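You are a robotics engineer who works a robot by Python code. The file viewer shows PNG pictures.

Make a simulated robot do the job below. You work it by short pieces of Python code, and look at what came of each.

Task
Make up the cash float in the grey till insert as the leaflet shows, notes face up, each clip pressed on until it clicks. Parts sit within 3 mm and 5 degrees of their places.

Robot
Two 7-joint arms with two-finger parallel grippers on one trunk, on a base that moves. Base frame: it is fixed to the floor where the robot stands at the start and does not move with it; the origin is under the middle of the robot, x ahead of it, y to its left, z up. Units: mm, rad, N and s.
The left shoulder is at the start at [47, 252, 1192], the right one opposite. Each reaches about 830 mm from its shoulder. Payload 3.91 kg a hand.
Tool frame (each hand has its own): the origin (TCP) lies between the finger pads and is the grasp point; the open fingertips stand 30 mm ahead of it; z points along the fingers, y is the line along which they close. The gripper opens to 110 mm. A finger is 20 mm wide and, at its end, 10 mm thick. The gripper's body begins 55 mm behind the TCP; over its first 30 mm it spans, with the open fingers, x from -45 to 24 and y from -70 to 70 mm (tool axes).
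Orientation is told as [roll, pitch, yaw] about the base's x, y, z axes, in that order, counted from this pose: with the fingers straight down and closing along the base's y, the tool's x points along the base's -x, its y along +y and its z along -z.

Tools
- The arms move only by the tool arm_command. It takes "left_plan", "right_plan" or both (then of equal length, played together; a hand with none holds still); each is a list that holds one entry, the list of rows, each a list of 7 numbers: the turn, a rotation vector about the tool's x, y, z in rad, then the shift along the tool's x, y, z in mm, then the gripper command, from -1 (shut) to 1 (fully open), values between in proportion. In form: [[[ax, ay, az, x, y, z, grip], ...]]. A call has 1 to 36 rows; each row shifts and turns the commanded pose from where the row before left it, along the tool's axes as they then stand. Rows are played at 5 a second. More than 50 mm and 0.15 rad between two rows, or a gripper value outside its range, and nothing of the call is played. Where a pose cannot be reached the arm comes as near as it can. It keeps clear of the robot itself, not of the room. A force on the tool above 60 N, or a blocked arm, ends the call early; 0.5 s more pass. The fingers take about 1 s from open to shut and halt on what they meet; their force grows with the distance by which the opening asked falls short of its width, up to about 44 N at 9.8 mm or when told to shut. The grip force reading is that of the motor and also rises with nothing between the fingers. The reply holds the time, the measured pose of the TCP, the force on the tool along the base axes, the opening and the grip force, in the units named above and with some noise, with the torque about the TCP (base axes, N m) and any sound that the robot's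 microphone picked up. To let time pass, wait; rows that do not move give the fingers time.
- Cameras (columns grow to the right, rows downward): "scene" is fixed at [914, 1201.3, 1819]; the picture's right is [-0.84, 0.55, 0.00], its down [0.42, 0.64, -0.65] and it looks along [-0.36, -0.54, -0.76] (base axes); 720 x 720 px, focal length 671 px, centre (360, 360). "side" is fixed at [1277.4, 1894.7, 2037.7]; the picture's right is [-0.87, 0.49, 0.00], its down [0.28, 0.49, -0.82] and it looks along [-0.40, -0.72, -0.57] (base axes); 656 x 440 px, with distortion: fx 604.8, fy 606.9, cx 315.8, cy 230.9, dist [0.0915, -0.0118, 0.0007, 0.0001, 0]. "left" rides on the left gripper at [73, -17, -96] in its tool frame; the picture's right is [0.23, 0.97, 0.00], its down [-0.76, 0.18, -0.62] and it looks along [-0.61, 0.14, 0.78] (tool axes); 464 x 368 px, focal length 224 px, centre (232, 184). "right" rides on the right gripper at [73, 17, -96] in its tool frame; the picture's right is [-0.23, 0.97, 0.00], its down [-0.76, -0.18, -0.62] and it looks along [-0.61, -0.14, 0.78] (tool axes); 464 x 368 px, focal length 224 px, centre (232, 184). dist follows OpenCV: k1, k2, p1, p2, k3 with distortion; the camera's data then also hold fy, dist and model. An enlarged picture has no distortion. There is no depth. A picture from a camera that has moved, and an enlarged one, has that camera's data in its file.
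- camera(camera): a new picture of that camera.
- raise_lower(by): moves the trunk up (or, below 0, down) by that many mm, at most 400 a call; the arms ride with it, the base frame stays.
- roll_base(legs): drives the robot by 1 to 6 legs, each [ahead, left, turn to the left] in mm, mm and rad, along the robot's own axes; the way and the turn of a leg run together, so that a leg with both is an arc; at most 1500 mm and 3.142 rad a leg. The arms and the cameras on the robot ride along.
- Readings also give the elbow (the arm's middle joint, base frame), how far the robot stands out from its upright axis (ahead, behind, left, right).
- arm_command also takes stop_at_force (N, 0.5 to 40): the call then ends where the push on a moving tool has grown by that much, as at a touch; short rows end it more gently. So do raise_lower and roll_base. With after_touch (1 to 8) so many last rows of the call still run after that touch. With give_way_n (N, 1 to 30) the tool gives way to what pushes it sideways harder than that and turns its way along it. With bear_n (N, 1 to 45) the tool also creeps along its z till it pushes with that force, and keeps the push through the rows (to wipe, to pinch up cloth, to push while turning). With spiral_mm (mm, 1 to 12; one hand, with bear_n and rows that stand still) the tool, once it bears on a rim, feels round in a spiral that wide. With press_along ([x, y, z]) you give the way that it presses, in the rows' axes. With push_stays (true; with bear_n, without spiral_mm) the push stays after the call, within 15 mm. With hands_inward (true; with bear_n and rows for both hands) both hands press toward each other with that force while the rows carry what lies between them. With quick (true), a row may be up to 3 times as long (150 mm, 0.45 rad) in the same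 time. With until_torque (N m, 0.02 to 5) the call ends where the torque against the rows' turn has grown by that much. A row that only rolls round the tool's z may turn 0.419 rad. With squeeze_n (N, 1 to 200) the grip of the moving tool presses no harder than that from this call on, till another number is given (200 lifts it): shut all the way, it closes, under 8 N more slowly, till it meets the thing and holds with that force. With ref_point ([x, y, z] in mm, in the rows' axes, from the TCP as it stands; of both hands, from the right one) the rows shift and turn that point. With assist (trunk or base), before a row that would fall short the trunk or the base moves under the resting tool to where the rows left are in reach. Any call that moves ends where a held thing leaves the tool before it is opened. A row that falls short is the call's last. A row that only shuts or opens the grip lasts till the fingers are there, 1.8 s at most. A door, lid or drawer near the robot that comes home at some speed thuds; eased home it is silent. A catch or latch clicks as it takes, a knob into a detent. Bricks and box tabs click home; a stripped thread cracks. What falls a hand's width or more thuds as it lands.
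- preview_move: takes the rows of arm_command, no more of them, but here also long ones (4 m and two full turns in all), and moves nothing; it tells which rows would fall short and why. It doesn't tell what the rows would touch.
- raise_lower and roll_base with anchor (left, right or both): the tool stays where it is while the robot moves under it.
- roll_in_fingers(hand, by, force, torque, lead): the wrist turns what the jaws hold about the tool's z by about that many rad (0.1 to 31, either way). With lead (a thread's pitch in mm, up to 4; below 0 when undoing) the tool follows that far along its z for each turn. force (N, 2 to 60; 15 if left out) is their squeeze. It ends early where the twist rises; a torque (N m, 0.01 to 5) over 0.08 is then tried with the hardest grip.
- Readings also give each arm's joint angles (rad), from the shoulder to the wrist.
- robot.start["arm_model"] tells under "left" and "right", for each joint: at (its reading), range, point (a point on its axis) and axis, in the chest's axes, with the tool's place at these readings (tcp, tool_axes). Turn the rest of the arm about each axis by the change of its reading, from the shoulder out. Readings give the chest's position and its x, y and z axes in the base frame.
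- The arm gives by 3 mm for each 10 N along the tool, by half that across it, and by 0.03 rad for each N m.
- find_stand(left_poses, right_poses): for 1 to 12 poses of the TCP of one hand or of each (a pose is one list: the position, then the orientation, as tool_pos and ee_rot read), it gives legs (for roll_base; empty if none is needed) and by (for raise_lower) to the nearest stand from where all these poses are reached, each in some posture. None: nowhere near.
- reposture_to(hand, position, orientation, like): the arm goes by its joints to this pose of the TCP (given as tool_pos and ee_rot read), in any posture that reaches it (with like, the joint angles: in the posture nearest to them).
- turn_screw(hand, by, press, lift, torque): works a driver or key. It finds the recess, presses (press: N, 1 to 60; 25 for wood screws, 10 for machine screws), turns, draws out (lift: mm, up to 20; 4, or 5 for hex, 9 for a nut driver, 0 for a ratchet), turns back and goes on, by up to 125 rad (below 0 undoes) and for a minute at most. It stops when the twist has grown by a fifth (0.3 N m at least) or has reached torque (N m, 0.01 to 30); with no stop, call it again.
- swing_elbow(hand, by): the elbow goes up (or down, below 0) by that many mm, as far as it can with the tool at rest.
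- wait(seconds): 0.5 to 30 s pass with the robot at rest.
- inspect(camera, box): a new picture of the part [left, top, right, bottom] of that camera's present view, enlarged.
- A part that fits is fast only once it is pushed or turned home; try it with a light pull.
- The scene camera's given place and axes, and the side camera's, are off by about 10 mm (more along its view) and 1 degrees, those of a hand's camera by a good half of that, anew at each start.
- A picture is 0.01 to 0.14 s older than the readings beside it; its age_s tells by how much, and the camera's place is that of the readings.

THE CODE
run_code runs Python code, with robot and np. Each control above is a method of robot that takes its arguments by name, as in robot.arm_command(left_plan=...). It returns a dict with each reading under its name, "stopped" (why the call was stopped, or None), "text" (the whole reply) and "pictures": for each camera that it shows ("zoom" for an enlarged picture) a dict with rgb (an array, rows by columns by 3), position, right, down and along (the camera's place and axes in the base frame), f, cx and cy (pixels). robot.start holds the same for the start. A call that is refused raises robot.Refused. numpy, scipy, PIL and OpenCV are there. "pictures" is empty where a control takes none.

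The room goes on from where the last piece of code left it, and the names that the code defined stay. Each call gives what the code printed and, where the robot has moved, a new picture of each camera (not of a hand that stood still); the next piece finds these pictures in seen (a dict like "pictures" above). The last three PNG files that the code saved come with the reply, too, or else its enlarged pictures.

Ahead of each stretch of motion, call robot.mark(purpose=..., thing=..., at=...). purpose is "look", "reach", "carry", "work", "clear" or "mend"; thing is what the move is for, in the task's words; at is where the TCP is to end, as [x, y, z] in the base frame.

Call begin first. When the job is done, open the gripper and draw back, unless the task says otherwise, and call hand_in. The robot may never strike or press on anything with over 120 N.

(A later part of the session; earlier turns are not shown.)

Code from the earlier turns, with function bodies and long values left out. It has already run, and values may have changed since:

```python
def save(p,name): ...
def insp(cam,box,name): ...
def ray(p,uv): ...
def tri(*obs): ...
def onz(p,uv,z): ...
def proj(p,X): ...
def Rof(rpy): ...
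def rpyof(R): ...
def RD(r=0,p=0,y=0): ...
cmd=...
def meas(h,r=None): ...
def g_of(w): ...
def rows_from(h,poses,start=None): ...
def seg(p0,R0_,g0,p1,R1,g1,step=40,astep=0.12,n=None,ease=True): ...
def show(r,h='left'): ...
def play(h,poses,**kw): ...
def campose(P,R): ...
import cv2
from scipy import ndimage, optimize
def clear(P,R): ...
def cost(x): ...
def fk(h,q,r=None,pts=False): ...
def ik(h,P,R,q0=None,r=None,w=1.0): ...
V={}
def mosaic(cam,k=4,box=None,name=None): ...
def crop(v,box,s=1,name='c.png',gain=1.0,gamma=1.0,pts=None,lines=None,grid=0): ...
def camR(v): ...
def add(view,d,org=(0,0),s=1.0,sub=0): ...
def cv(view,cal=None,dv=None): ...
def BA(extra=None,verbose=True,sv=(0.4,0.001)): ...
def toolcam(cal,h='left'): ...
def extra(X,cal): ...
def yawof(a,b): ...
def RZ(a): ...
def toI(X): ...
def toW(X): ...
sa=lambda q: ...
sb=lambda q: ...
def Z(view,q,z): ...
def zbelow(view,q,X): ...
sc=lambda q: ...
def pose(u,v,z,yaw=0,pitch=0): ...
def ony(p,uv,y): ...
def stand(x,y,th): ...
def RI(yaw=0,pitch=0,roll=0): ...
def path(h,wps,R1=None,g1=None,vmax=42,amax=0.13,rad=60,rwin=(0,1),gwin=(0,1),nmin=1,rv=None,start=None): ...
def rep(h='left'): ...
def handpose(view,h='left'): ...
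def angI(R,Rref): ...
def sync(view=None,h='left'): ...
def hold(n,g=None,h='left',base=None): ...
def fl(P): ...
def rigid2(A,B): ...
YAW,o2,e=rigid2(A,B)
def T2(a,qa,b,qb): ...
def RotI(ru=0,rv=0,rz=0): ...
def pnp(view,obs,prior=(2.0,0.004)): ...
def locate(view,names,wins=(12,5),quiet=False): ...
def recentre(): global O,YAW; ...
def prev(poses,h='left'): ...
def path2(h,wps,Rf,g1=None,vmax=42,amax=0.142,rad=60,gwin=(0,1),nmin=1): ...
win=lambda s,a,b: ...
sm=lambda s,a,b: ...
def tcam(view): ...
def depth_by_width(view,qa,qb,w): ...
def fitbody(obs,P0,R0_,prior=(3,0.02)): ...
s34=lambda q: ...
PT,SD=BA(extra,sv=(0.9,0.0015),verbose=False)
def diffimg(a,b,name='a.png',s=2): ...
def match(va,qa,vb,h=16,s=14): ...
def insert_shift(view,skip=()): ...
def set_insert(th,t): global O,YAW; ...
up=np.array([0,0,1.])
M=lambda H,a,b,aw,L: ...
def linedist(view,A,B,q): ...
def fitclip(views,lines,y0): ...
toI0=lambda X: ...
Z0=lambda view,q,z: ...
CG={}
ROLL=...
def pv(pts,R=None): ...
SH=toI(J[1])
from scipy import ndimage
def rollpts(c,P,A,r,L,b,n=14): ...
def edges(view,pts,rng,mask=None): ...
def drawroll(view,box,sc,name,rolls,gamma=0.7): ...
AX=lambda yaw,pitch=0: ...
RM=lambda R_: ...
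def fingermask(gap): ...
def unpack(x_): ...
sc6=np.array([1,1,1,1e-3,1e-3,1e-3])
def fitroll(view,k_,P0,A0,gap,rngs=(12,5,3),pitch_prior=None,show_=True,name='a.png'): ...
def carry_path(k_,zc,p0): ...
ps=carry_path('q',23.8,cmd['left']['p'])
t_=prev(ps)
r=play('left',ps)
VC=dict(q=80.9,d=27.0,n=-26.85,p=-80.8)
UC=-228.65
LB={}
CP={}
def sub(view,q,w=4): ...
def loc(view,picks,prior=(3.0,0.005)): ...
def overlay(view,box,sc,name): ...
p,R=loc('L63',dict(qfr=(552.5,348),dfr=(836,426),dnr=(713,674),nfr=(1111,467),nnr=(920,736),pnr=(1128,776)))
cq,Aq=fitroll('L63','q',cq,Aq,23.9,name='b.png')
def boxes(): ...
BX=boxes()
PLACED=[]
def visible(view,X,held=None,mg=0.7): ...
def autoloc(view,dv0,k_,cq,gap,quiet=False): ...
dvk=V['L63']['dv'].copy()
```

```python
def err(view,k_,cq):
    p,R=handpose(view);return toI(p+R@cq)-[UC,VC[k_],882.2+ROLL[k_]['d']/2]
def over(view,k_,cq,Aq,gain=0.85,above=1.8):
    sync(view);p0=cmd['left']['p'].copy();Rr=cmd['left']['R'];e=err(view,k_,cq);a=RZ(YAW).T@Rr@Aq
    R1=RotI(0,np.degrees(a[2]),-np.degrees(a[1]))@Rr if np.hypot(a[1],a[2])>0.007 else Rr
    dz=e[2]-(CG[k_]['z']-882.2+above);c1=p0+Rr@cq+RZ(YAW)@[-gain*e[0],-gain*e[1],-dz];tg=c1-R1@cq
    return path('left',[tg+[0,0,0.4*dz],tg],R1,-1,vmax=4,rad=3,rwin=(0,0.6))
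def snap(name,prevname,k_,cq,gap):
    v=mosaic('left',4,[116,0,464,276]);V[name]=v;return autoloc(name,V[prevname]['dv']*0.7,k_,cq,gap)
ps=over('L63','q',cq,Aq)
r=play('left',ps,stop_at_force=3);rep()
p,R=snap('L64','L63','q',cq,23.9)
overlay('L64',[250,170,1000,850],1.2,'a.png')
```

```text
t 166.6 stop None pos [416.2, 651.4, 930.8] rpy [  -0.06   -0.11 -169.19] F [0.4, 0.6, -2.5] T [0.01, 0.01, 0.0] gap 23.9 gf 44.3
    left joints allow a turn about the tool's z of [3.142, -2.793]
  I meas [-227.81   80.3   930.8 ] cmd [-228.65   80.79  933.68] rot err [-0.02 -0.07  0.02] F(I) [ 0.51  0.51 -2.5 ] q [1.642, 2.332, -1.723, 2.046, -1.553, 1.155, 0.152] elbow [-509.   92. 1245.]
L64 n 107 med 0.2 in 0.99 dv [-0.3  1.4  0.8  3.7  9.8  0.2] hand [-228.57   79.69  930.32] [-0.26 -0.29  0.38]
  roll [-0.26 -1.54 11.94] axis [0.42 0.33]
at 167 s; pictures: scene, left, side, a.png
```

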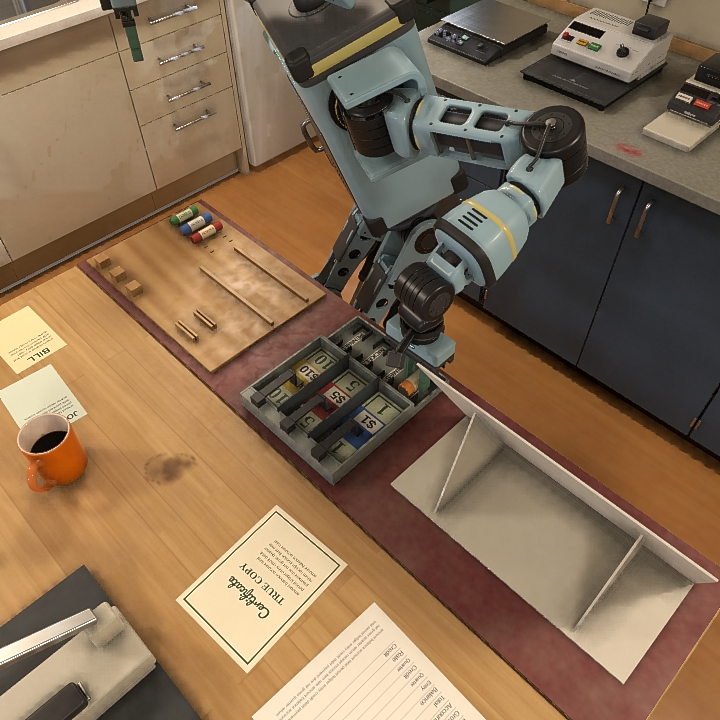

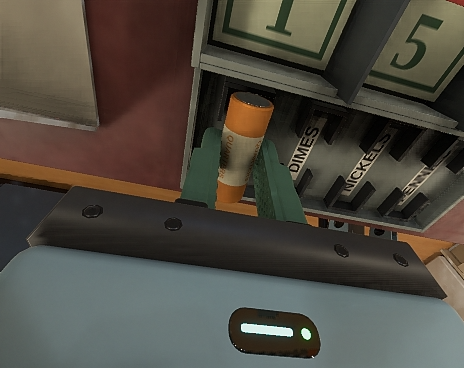

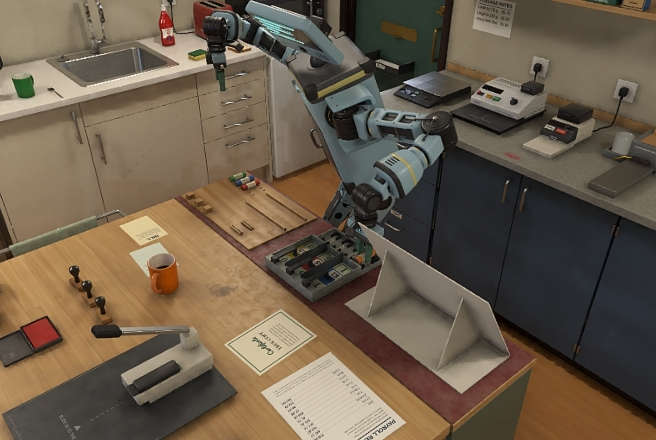

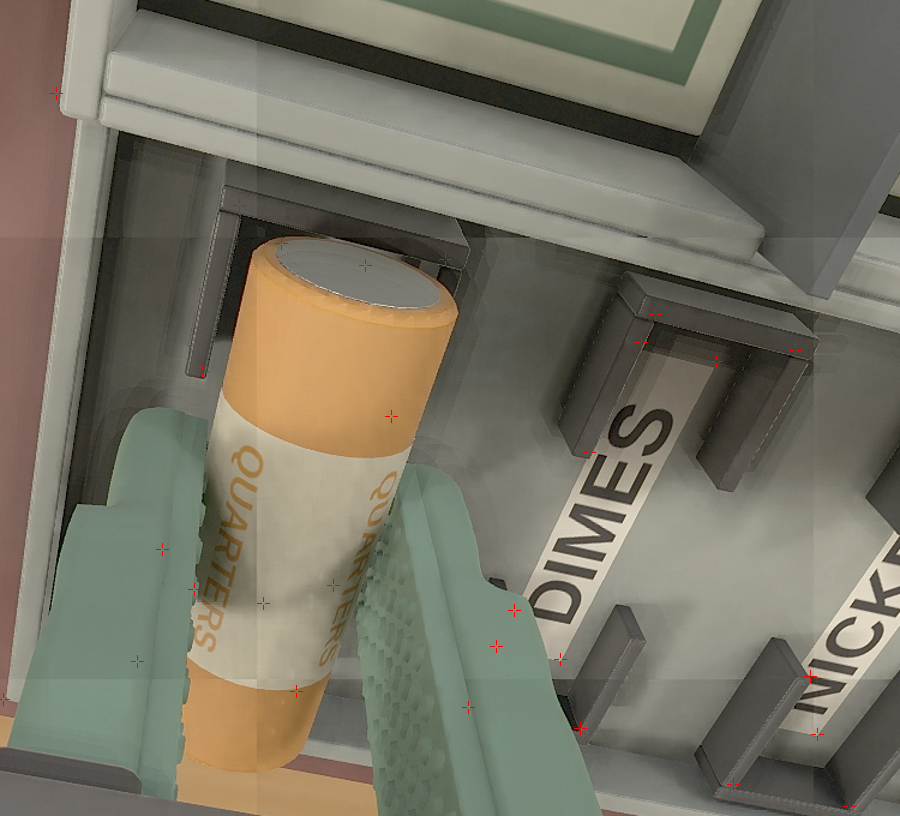

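```python
def track(view,ref,k_,cq,gap,h=13,rng=22):
    V[view]['dv']=V[ref]['dv']*0.7;fm=fingermask(gap)
    lg=lambda n:np.log(cv2.GaussianBlur(cv2.cvtColor(V[n]['rgb'],cv2.COLOR_RGB2GRAY).astype(np.float32),(0,0),0.8)+6)
    ga,gb=lg(ref),lg(view);H,W=gb.shape;obs=[];nm=[]
    hd=lambda n:(lambda p,R:(toI(p+R@cq),ROLL[k_]['d']/2+2,ROLL[k_]['L']+4))(*handpose(n)) if k_ else None
    for n,X in {**LB,**CP,'nnl':PT['nnl'],'cnl':PT['cnl'],'nnr':PT['nnr']}.items():
        a,b=proj(cv(ref),X),proj(cv(view),X)
        if not all(h+rng+2<q[0]<W-h-rng-2 and h+rng+2<q[1]<H-h-rng-2 and not any(fm(q+d) for d in ([0,0],[8,0],[-8,0],[0,8])) for q in (a,b)): continue
        Xv=X+[0,0,1.0*(n not in LB)]
        if not(visible(ref,Xv,hd(ref),0.0) and visible(view,Xv,hd(view),0.0)): continue
        # warp the reference patch by the level plane through the point
        ds=[X+d for d in ([0,0,0],[2,0,0],[0,2,0])];M=cv2.getAffineTransform(np.float32([proj(cv(view),x)-b+h for x in ds]),np.float32([proj(cv(ref),x)-.5 for x in ds]))
        T_=cv2.warpAffine(ga,M,(2*h+1,2*h+1),flags=cv2.INTER_LINEAR|cv2.WARP_INVERSE_MAP)
        bi=np.round(b).astype(int);S_=gb[bi[1]-h-rng:bi[1]+h+rng+1,bi[0]-h-rng:bi[0]+h+rng+1]
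        C=cv2.matchTemplate(S_,T_,cv2.TM_CCOEFF_NORMED);_,mx,_,(i,j)=cv2.minMaxLoc(C)
        if mx<0.7 or not(0<i<2*rng and 0<j<2*rng): continue
        pb=lambda l,c,r:0.5*(l-r)/(l-2*c+r)
        obs.append((X,bi+[i-rng+pb(*C[j,i-1:i+2]),j-rng+pb(*C[j-1:j+2,i])]+np.array([.5,.5])));nm.append(n)
    e=pnp(view,obs,(2.0,0.003));keep=[o for o,x in zip(obs,e) if x<max(2,2*np.median(e))];e2=pnp(view,keep,(2.0,0.003))
    p,R=handpose(view);print(view,len(obs),len(keep),'med',np.median(e2).round(2),'dv',(V[view]['dv']/sc6).round(1),'hand',toI(p),angI(R,RI(180)))
    if k_: print('  roll',err(view,k_,cq),'axis',np.degrees((RZ(YAW).T@R@Aq)[1:]))
    return p,R
p,R=track('L64','L63','q',cq,23.9)
overlay('L64',[250,170,1000,850],1.2,'a.png')
v=mosaic('scene',6,[340,310,460,430]);V['S64']=v
crop('S64',[330,330,560,560],4,'c.png',gamma=0.7,pts=[proj(cv('S64'),q[0]) for q in rollpts(cv('S64'),p+R@cq,R@Aq,12.5,70,18,n=7)])
```

```text
L64 23 15 med 0.26 dv [ 1.1  0.4 -1.5 -0.5  0.3 -0.4] hand [-226.85   79.94  931.75] [0.12 0.05 0.07]
  roll [ 1.32 -1.13 13.38] axis [ 0.11 -0.  ]
at 167 s; pictures: a.png, c.png
```

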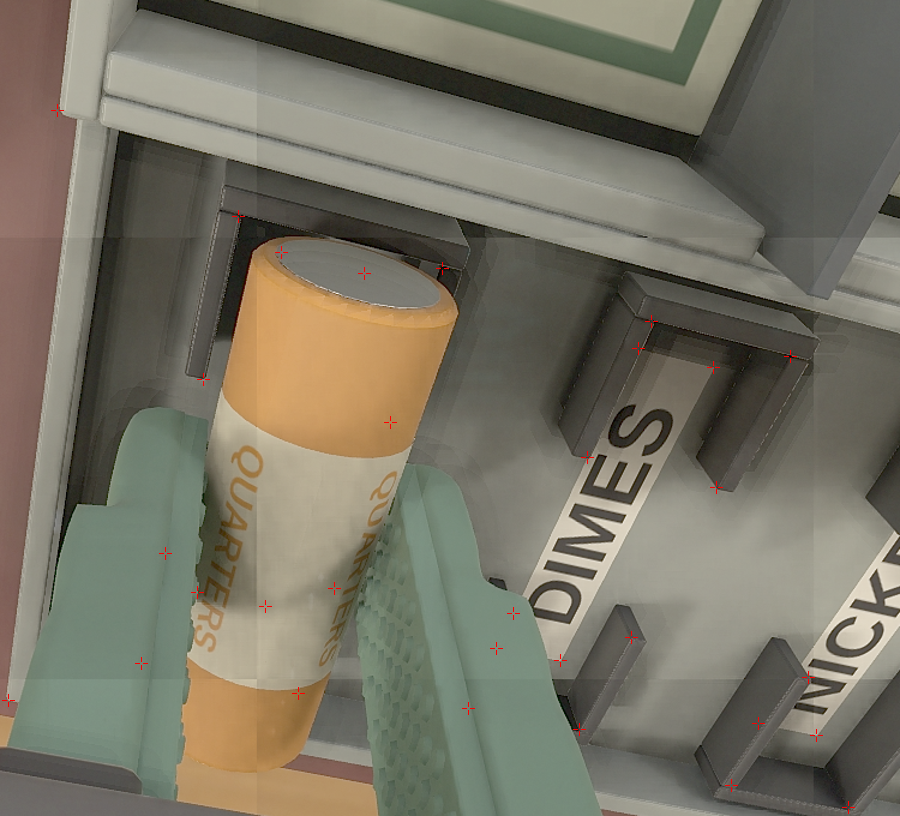

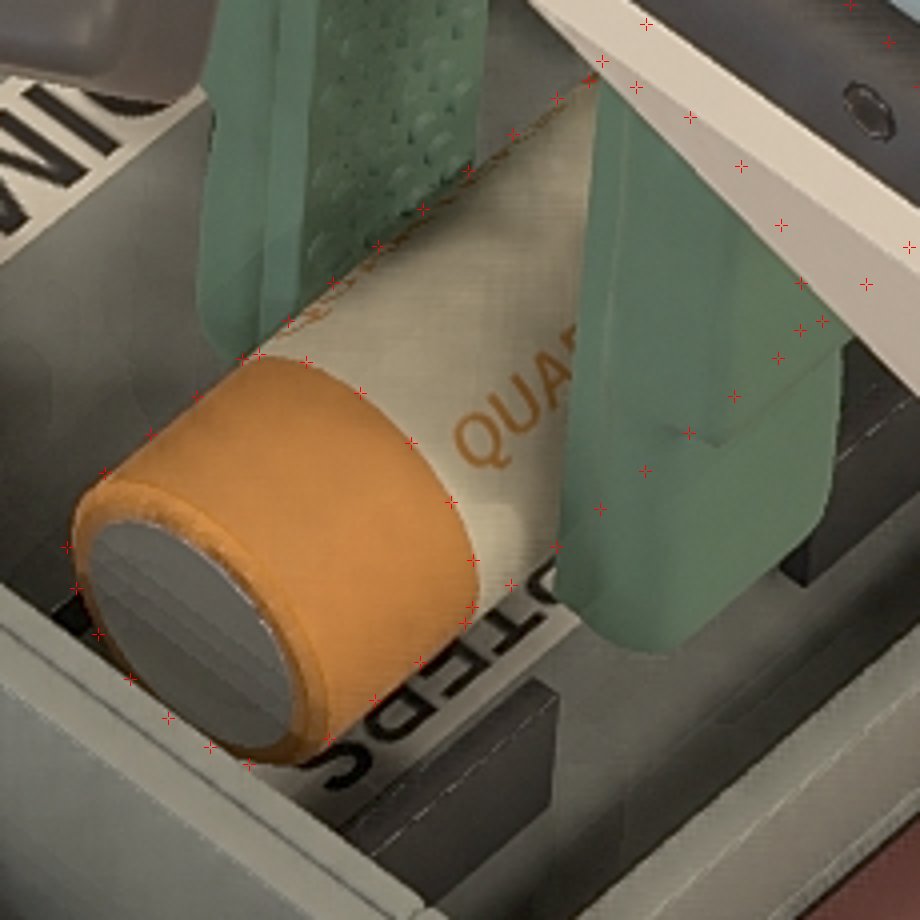

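```python
def snap(name,prevname,k_,cq,gap):
    V[name]=mosaic('left',4,[116,0,464,276]);return track(name,prevname,k_,cq,gap)
def nudge(d,n=2,g=-1,**kw):
    p0=cmd['left']['p'].copy();Rr=cmd['left']['R'];d=RZ(YAW)@np.array(d,float)
    r=play('left',[(p0+d*(i+1)/n,Rr,g) for i in range(n)],**kw);rep();return r
sync('L64')
r=nudge([-1.2,1.0,0],2,stop_at_force=3)
p,R=snap('L65','L64','q',cq,23.9)
```

```text
t 167.2 stop None pos [416.6, 650.2, 932.7] rpy [  -0.11   -0.11 -169.19] F [0.1, 1.1, -1.6] T [-0.01, 0.0, 0.01] gap 23.9 gf 44.0
    left joints allow a turn about the tool's z of [3.142, -2.793]
  I meas [-227.64   79.05  932.7 ] cmd [-228.05   80.94  931.75] rot err [-0.    0.07 -0.03] F(I) [ 0.3   1.06 -1.6 ] q [1.642, 2.334, -1.723, 2.046, -1.552, 1.155, 0.148] elbow [-510.   90. 1245.]
L65 22 22 med 0.16 dv [ 1.6 -1.  -2.2 -0.2  0.2  0. ] hand [-227.05   80.29  931.49] [0.16 0.12 0.02]
  roll [ 1.1  -0.76 13.12] axis [ 0.06 -0.07]
at 167 s; pictures: scene, side, 831_zoom.png, 832_zoom.png, 833_zoom.png
```

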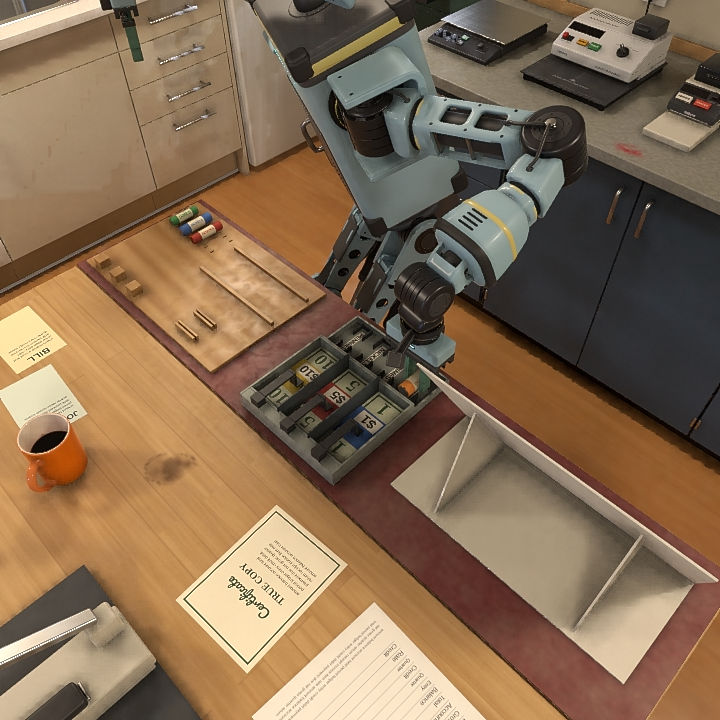

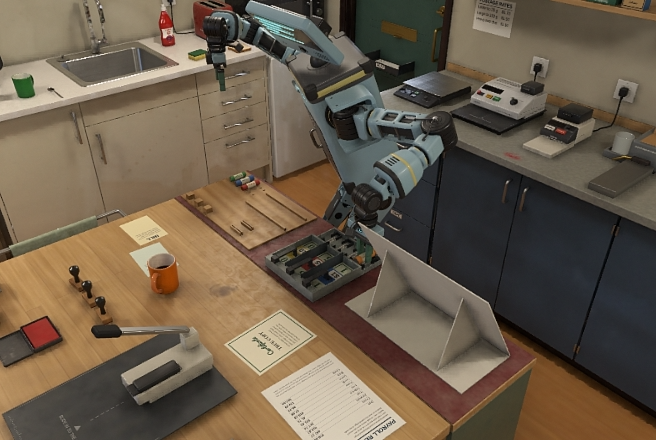

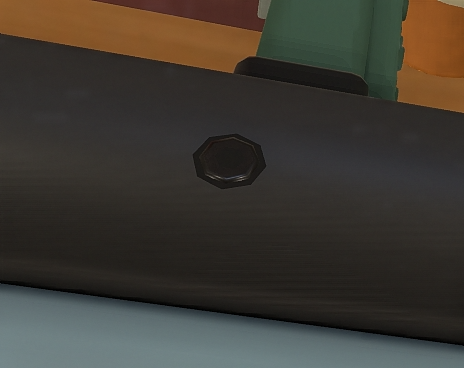

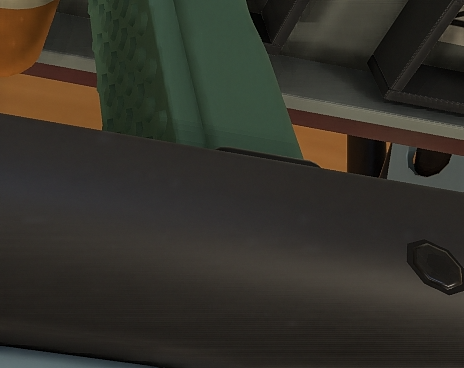

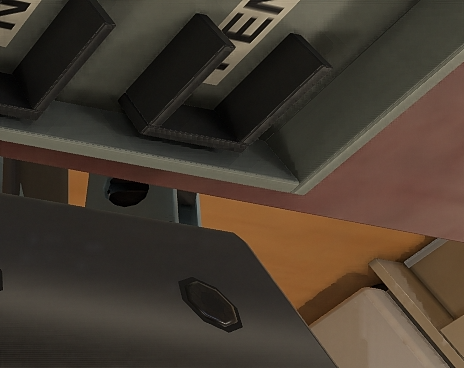

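```python
def snap(name,prevname,k_,cq,gap,pic='a.png'):
    V[name]=mosaic('left',4,[116,0,464,276]);p,R=track(name,prevname,k_,cq,gap)
    overlay(name,[250,200,900,850],0.9,pic);return p,R
p0=cmd['left']['p'].copy();Rr=cmd['left']['R'];d=RZ(YAW)@np.array([-0.3,0.1,0])
ps=[(p0+d-h*up,Rr,-1) for h in (0.8,2.2,4.5,7.5,10.3,12.5,14.2)]
r=play('left',ps,stop_at_force=4);rep();print(r.get('heard'))
p,R=snap('L66','L65','q',cq,23.9)
```

```text
t 169.4 stop stopped in row 7 (left hand): the force on the tool changed by as much as was asked; the commanded pose now lies on the row's line, as far along as the tool got pos [417.3, 651.5, 919.1] rpy [  -0.11   -0.11 -169.19] F [0.3, -1.0, -2.2] T [0.0, -0.01, 0.0] gap 23.9 gf 43.9
    left joints allow a turn about the tool's z of [3.142, -2.793]
    stopped in row 7 (left hand) the force on the tool changed by as much as was asked; the commanded pose now lies on the row's line, as far along as the tool got
  I meas [-226.71   80.19  919.1 ] cmd [-228.35   81.04  917.55] rot err [-0.    0.07 -0.03] F(I) [ 0.11 -1.04 -2.2 ] q [1.642, 2.316, -1.761, 2.032, -1.569, 1.119, 0.154] elbow [-505.   92. 1242.]
None
L66 22 15 med 0.17 dv [ 0.6 -0.4 -1.8 -0.2  1.2  0.2] hand [-227.12   81.51  918.52] [0.07 0.03 0.04]
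  roll [1.06 0.42 0.14] axis [0.09 0.02]
at 169 s; pictures: scene, left, side, a.png
```

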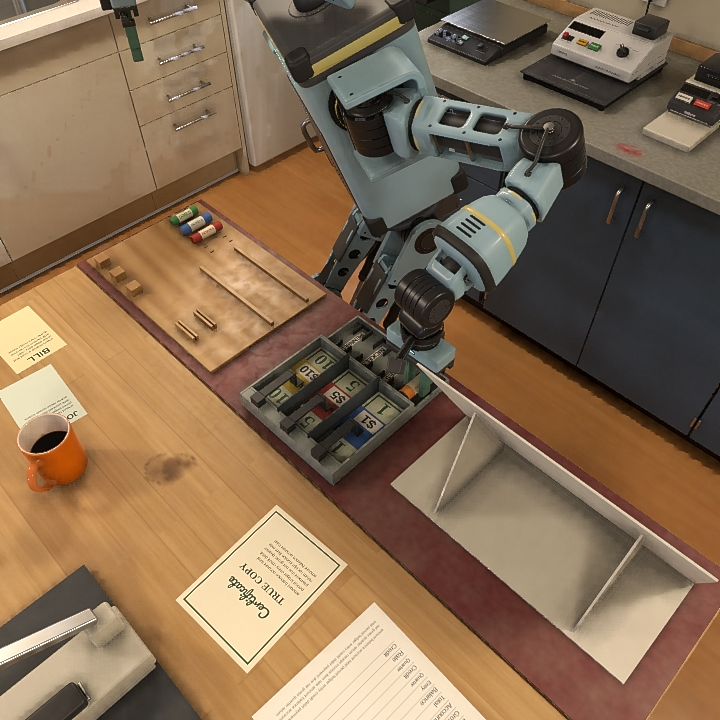

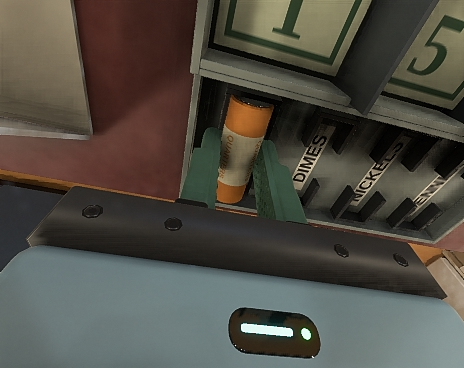

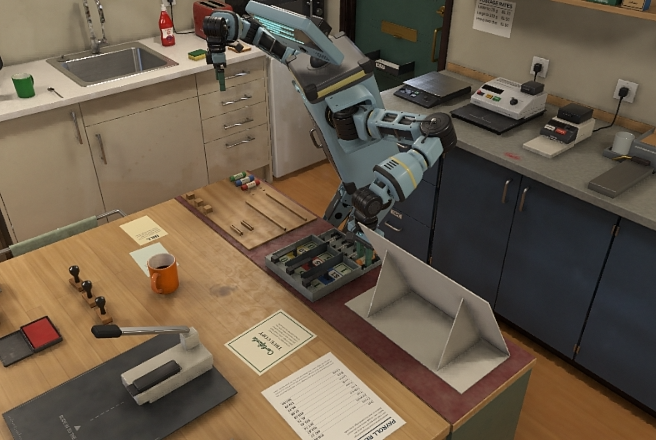

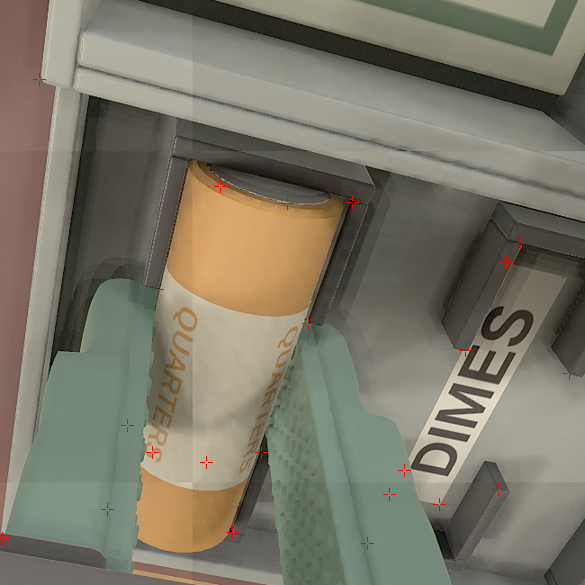

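```python
def release(view,k_,w,thing):
    sync(view);p0=cmd['left']['p'].copy();Rr=cmd['left']['R'];g=g_of(w)
    robot.mark(purpose='clear',thing=thing,at=fl(p0+50*up))
    r=play('left',[(p0,Rr,g)]*3+[(p0+h*up,Rr,g) for h in (5,16,33,50)]);rep();print(r.get('heard'));PLACED.append(k_);return r
def fetch_path(k_,w):
    s0=toI(cmd['left']['p']);P=ROLL[k_]['P'];hz=P[2]+ROLL[k_]['d']/2+31+15
    wps=[[s0[0]+15,s0[1]-8,997],[-155,min(-150,s0[1]-60),1000],[-155,-310,1000],[P[0]+4,P[1]+12,985],[P[0],P[1],hz]]
    ps=path('left',[toW(w_) for w_ in wps],RI(179.7),g_of(w),vmax=42,rad=[25,80,80,45],rwin=(0.2,0.8),gwin=(0.2,0.6))
    print('min dist',min(np.linalg.norm((toI(P_)+[0,0,190]-SH)) for P_,_,_ in ps));return ps
r=release('L66','q',30,'roll of quarters')
V['L67']=mosaic('left',4,[116,0,464,276]);p,R=track('L67','L63',None,cq,30)
cc,AA=fitroll('L67','q',R.T@(toW([UC,VC['q'],894.7])-p),R.T@AX(0),30,name='a.png');print('placed',err('L67','q',cc),np.degrees((RZ(YAW).T@R@AA)[1:]))
sync(None);ps=fetch_path('p',30);t_=prev(ps)
```

```text
t 171.3 stop None pos [415.8, 651.4, 969.0] rpy [  -0.11   -0.11 -169.19] F [-0.7, -0.7, -0.4] T [-0.06, 0.03, -0.03] gap 29.8 gf 0.0
    left joints allow a turn about the tool's z of [3.142, -4.712]
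  I meas [-228.2    80.38  969.  ] cmd [-227.12   81.51  968.52] rot err [ 0.05  0.08 -0.01] F(I) [-0.82 -0.56 -0.4 ] q [1.616, 2.372, -1.607, 2.061, -1.487, 1.236, 0.127] elbow [-520.   86. 1256.]
None
L67 27 21 med 0.41 dv [ 0.6 -0.2 -0.5 -0.2  0.3 -0.4] hand [-227.1    80.38  968.39] [0.1  0.09 0.03]
L67 q n 154 med 0.28 centre in tool [ 0.56 -0.   72.09] yaw,pitch deg [ 0.02 -1.63]
placed [ 2.   -0.39  1.59] [0.01 1.54]
min dist 288.4265908464592
18 every row is in reach
at 171 s; pictures: scene, left, side, a.png
```

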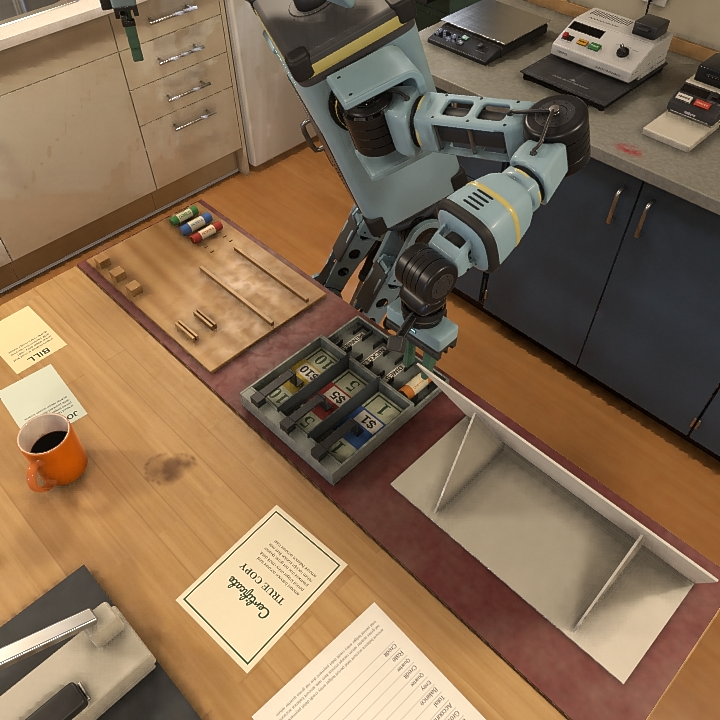

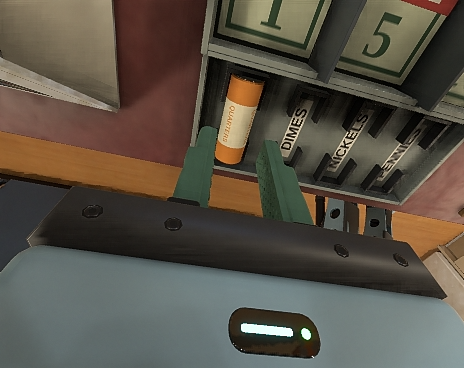

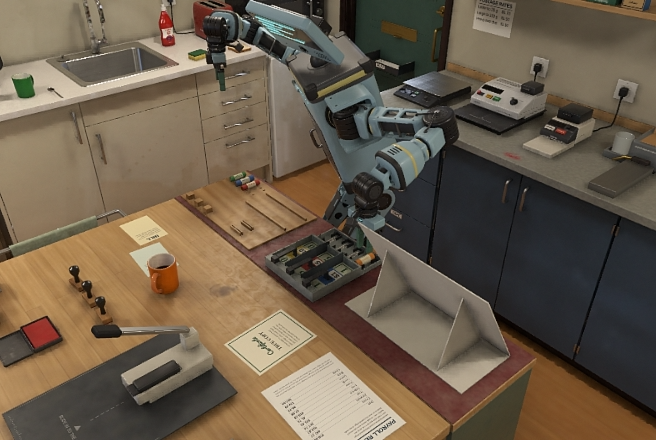

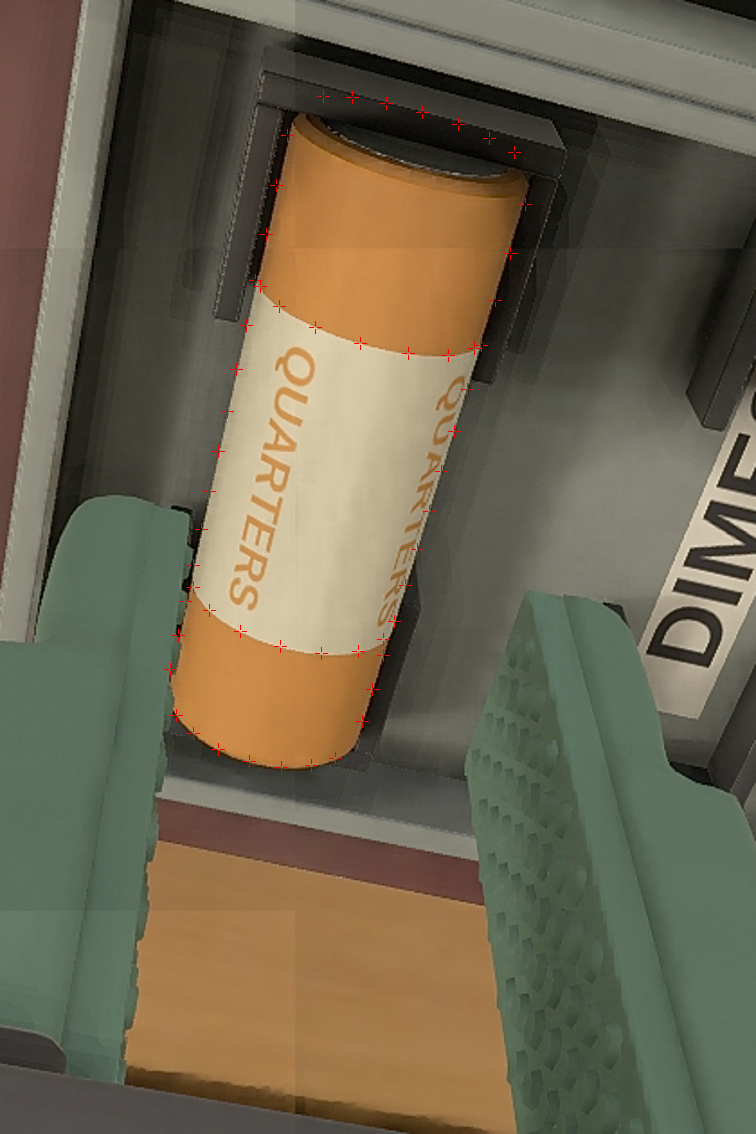

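```python
def checkroll(k_,views,gap=None,pic=None):
    R_=ROLL[k_];P0=np.array([UC,VC[k_],882.2+R_['d']/2])
    body=lambda y:(toW(P0+y[:3]),AX(y[3],y[4]),R_['d']/2,R_['L'],18.)
    y=np.zeros(5)
    for rng in (8,4,2.5):
        E={}
        for vw in views:
            pts=rollpts(cv(vw),*body(y),n=24);ee=edges(vw,pts,rng,fingermask(gap) if vw[0]=='L' else None)
            E[vw]=[e if e is not None and visible0(vw,p_[0],k_) else None for e,p_ in zip(ee,pts)]
        def f(y):
            o=[]
            for vw,ee in E.items():
                a=proj(cv(vw),np.array([q[0] for q in rollpts(cv(vw),*body(y),n=24)]));o+=[(a[j]-e[0])@e[1] for j,e in enumerate(ee) if e is not None]
            return np.array(o)
        s=optimize.least_squares(f,y,loss='cauchy',f_scale=0.6);y=s.x
    print(k_,'n',len(s.fun),'med',np.median(abs(s.fun)).round(2),'offset',y[:3],'yaw,pitch',y[3:]);return body(y)
def visible0(view,X,k_):
    o=toI(cv(view)['position']);x=toI(X);d=(o-x)/np.linalg.norm(o-x);T_=x+np.arange(0.3,70,0.4)[:,None]*d
    return not any(np.any(np.all((T_>a-.3)&(T_<b+.3),1)) for a,b in BX)
V['S67']=mosaic('scene',6,[340,310,460,430])
B_=checkroll('q',['L67','S67'],30)
drawroll('S67',[330,330,600,600],3,'a.png',[B_])
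```

```text
q n 243 med 0.24 offset [ 0.91 -0.62 -0.37] yaw,pitch [0.02 0.15]
at 171 s; pictures: a.png
```

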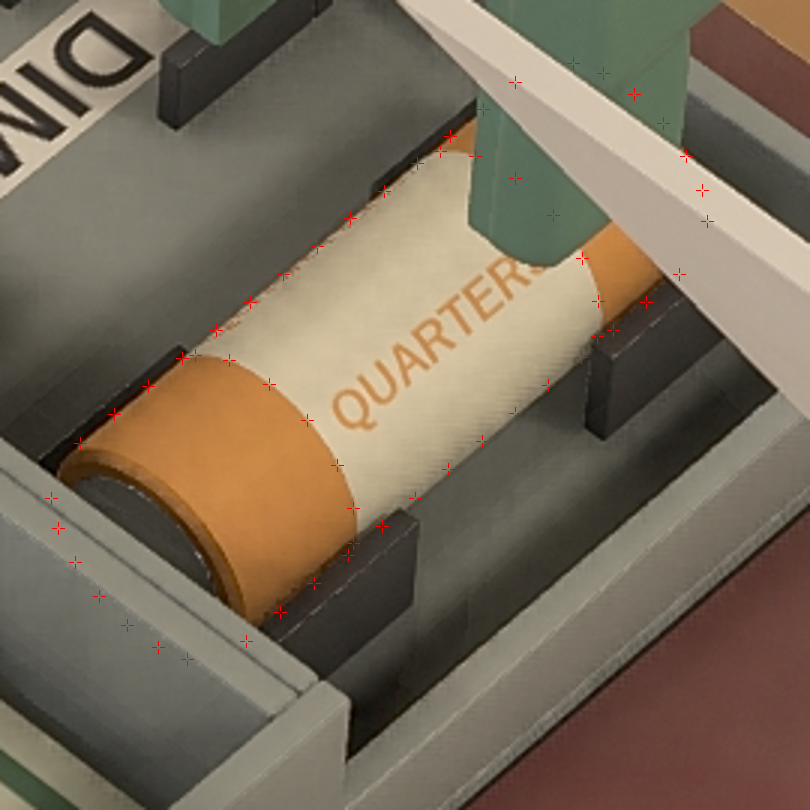

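```python
ps=fetch_path('p',26.6);assert 'every row' in prev(ps)
robot.mark(purpose='reach',thing='roll of pennies',at=fl(toW(ROLL['p']['P']+[0,0,24])))
r=play('left',ps);rep();print(r.get('heard'))
V['L68']=mosaic('left',4,[116,0,464,276])
p,R=handpose('L68');c0=R.T@(toW(ROLL['p']['P'])-p);print(c0)
cp,Ap=fitroll('L68','p',c0,R.T@AX(-0.3),26.6,rngs=(20,10,5,3),pitch_prior=0.2)
```

```text
min dist 288.4265908464592
18 every row is in reach
t 175.4 stop None pos [533.8, 53.0, 952.2] rpy [   0.17    0.   -169.42] F [-0.2, -0.7, 0.4] T [0.05, 0.02, -0.03] gap 27.4 gf 0.1
    left joints allow a turn about the tool's z of [5.061, -1.047]
  I meas [-224.08 -529.53  952.2 ] cmd [-226.26 -530.21  951.68] rot err [-0.17  0.    0.11] F(I) [-0.33 -0.65  0.4 ] q [1.644, 0.504, -1.415, 2.093, -1.791, 1.703, 2.004] elbow [-120. -243. 1107.]
None
[-3.11  0.96 54.29]
L68 p n 169 med 0.27 centre in tool [-2.66  1.87 56.1 ] yaw,pitch deg [ 0.08 -0.17]
at 175 s; pictures: scene, left, side, a.png
```

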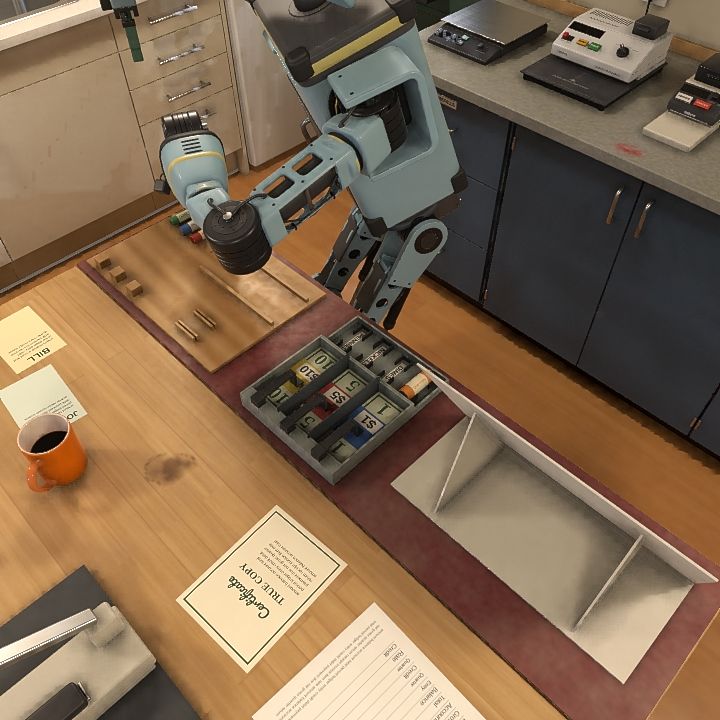

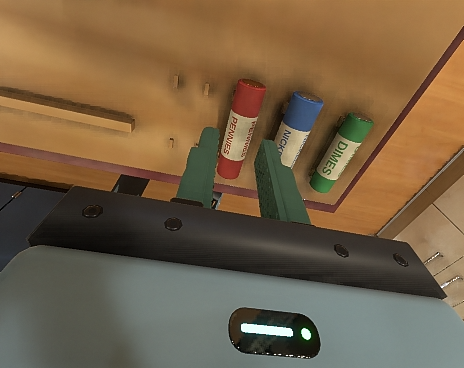

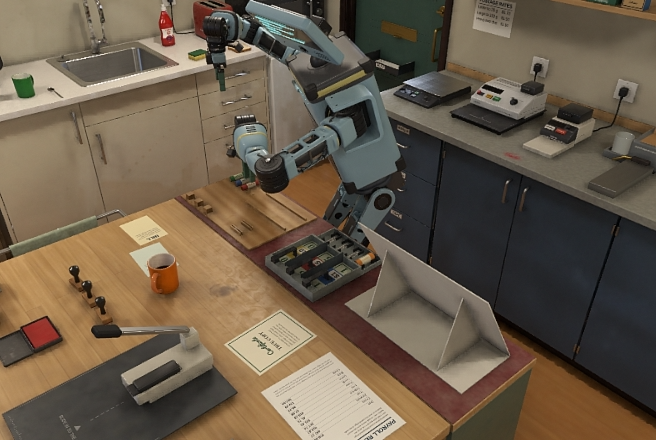

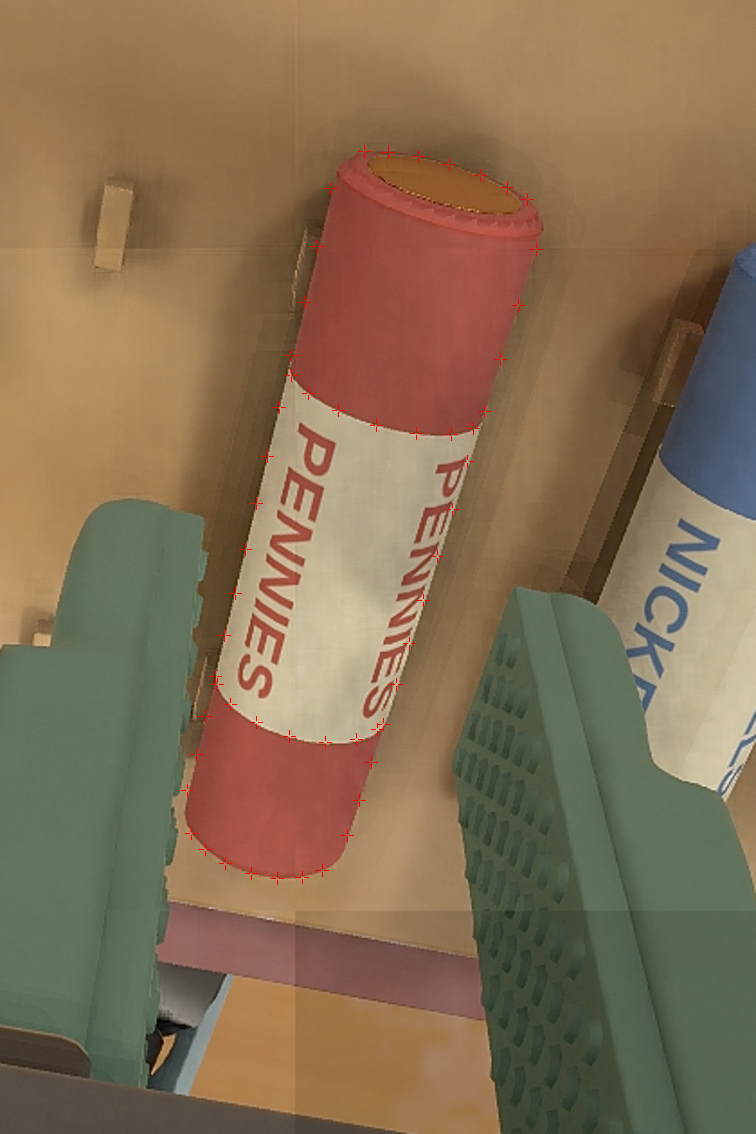

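```python
def descend(c,zc,dy=0.6):
    sync(None);p0=cmd['left']['p'].copy();Rr=cmd['left']['R']
    tg=p0+Rr@[c[0]-0.2,c[1]-dy,c[2]-zc]
    ps=path('left',[tg+[0,0,20],tg],Rr,None,vmax=9,rad=6)
    r=play('left',ps,stop_at_force=4);rep();return r
r=descend(cp,24.2)
V['L69']=mosaic('left',4,[116,0,464,276])
cp,Ap=fitroll('L69','p',np.array([0,0,24.5]),Ap,27.4,rngs=(20,10,5,3),pitch_prior=0.2)
```

```text
t 177.3 stop None pos [528.5, 51.5, 921.3] rpy [   0.17    0.   -169.42] F [-0.6, 0.1, -0.6] T [-0.01, 0.03, 0.01] gap 27.4 gf 0.0
    left joints allow a turn about the tool's z of [5.061, -1.047]
  I meas [-229.57 -530.02  921.3 ] cmd [-226.94 -530.89  920.3 ] rot err [ 0. -0. -0.] F(I) [-0.57  0.21 -0.6 ] q [1.592, 0.496, -1.459, 2.08, -1.864, 1.665, 2.004] elbow [-126. -239. 1092.]
L69 p n 92 med 0.64 centre in tool [-1.92  0.34 31.1 ] yaw,pitch deg [ 0.25 -1.02]
at 177 s; pictures: scene, left, side, a.png
```

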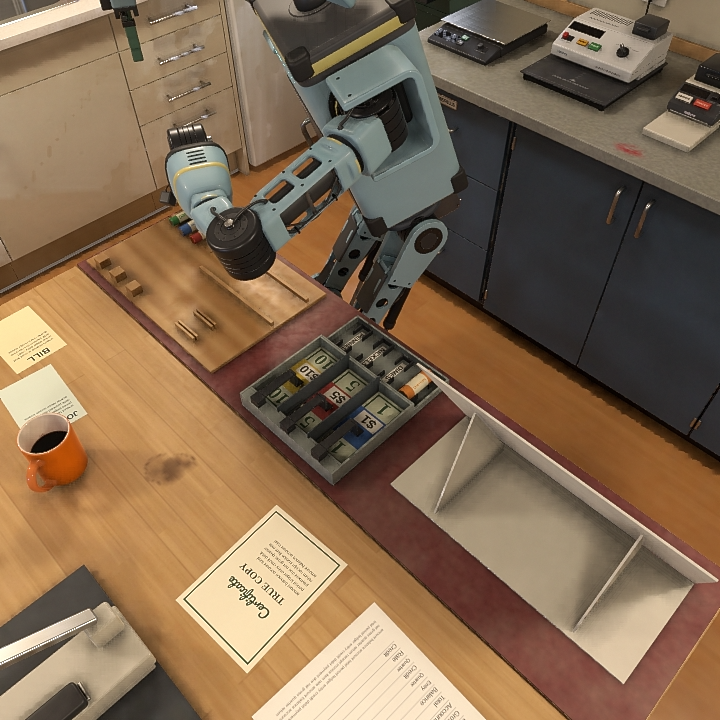

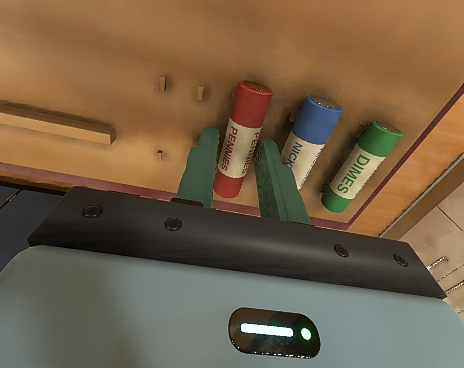

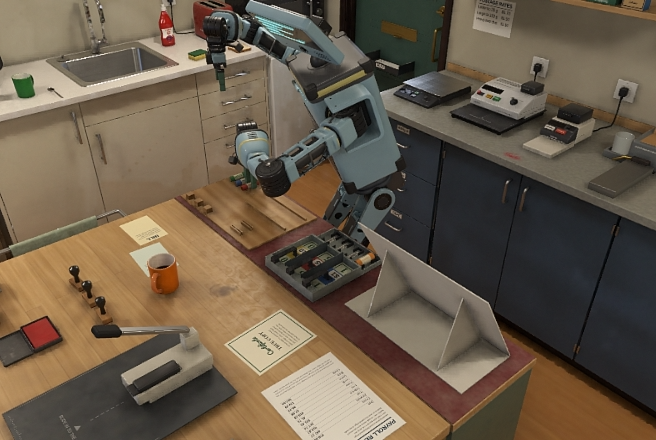

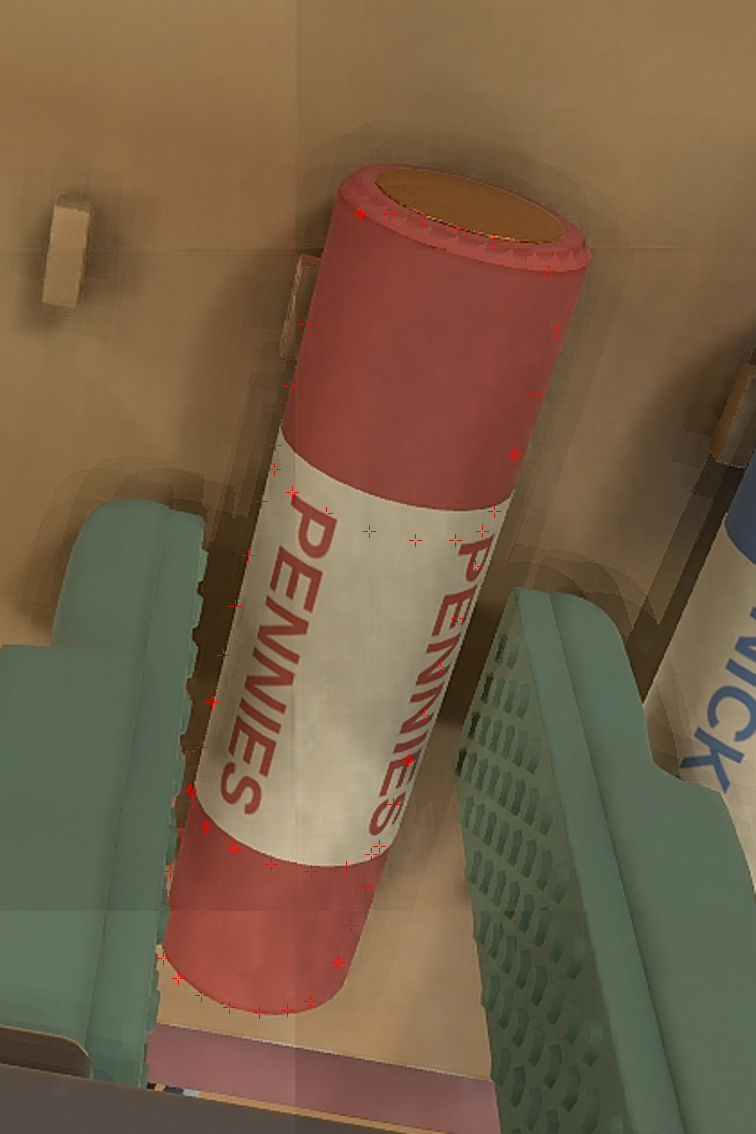

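```python
cp,Ap=fitroll('L69','p',np.array([3,0,24.5]),np.array([1,0,0.]),27.4,rngs=(10,5,3),pitch_prior=0.2)
```

```text
L69 p n 152 med 0.48 centre in tool [ 3.4  -0.05 25.21] yaw,pitch deg [ 0.05 -0.26]
at 177 s; pictures: a.png
```

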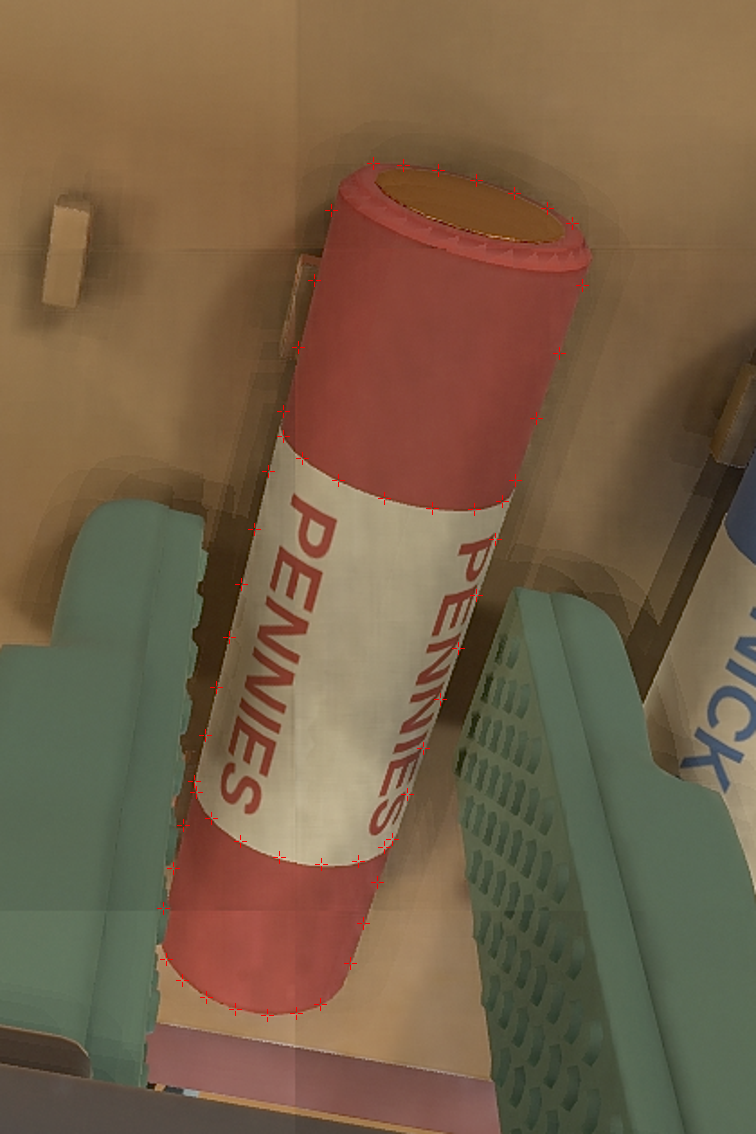

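```python
r=nudge([3.6,0,-0.7],2,g=cmd['left']['g'],stop_at_force=4)
V['L70']=mosaic('left',4,[116,0,464,276])
def fitroll2(view,k_,c0,A0,gap,xs=(-3,-1.5,0,1.5,3)):
    """try a few starts along the axis, keep the one that explains most edges"""
    import io,contextlib
    best=None;R_=ROLL[k_];p,R=handpose(view)
    for dx in xs:
        with contextlib.redirect_stdout(io.StringIO()): c,A=fitroll(view,k_,np.array(c0)+[dx,0,0],A0,gap,rngs=(9,5,3),pitch_prior=0.3,show_=False)
        pts=rollpts(cv(view),p+R@c,R@A,R_['d']/2,R_['L'],18,n=24);ee=edges(view,pts,3,fingermask(gap));a=proj(cv(view),np.array([q[0] for q in pts]))
        sc=sum(abs((a[j]-e[0])@e[1])<1 for j,e in enumerate(ee) if e is not None)
        if best is None or sc>best[0]: best=(sc,c,A)
    return fitroll(view,k_,best[1],best[2],gap,rngs=(3,),pitch_prior=0.3)
cp,Ap=fitroll2('L70','p',[1,0,24.7],Ap,27.4)
```

```text
t 178.0 stop None pos [532.1, 51.1, 921.4] rpy [   0.29    0.   -169.42] F [0.2, 0.2, -0.7] T [0.0, 0.01, 0.03] gap 27.4 gf 0.1
    left joints allow a turn about the tool's z of [5.061, -1.047]
  I meas [-226.11 -531.08  921.4 ] cmd [-223.34 -530.89  919.6 ] rot err [-0.11  0.   -0.  ] F(I) [ 0.23  0.16 -0.7 ] q [1.592, 0.499, -1.457, 2.073, -1.862, 1.663, 1.993] elbow [-127. -240. 1090.]
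L70 p n 148 med 0.49 centre in tool [ 0.05  0.17 25.03] yaw,pitch deg [ 0.07 -0.2 ]
at 178 s; pictures: scene, left, side, a.png
```

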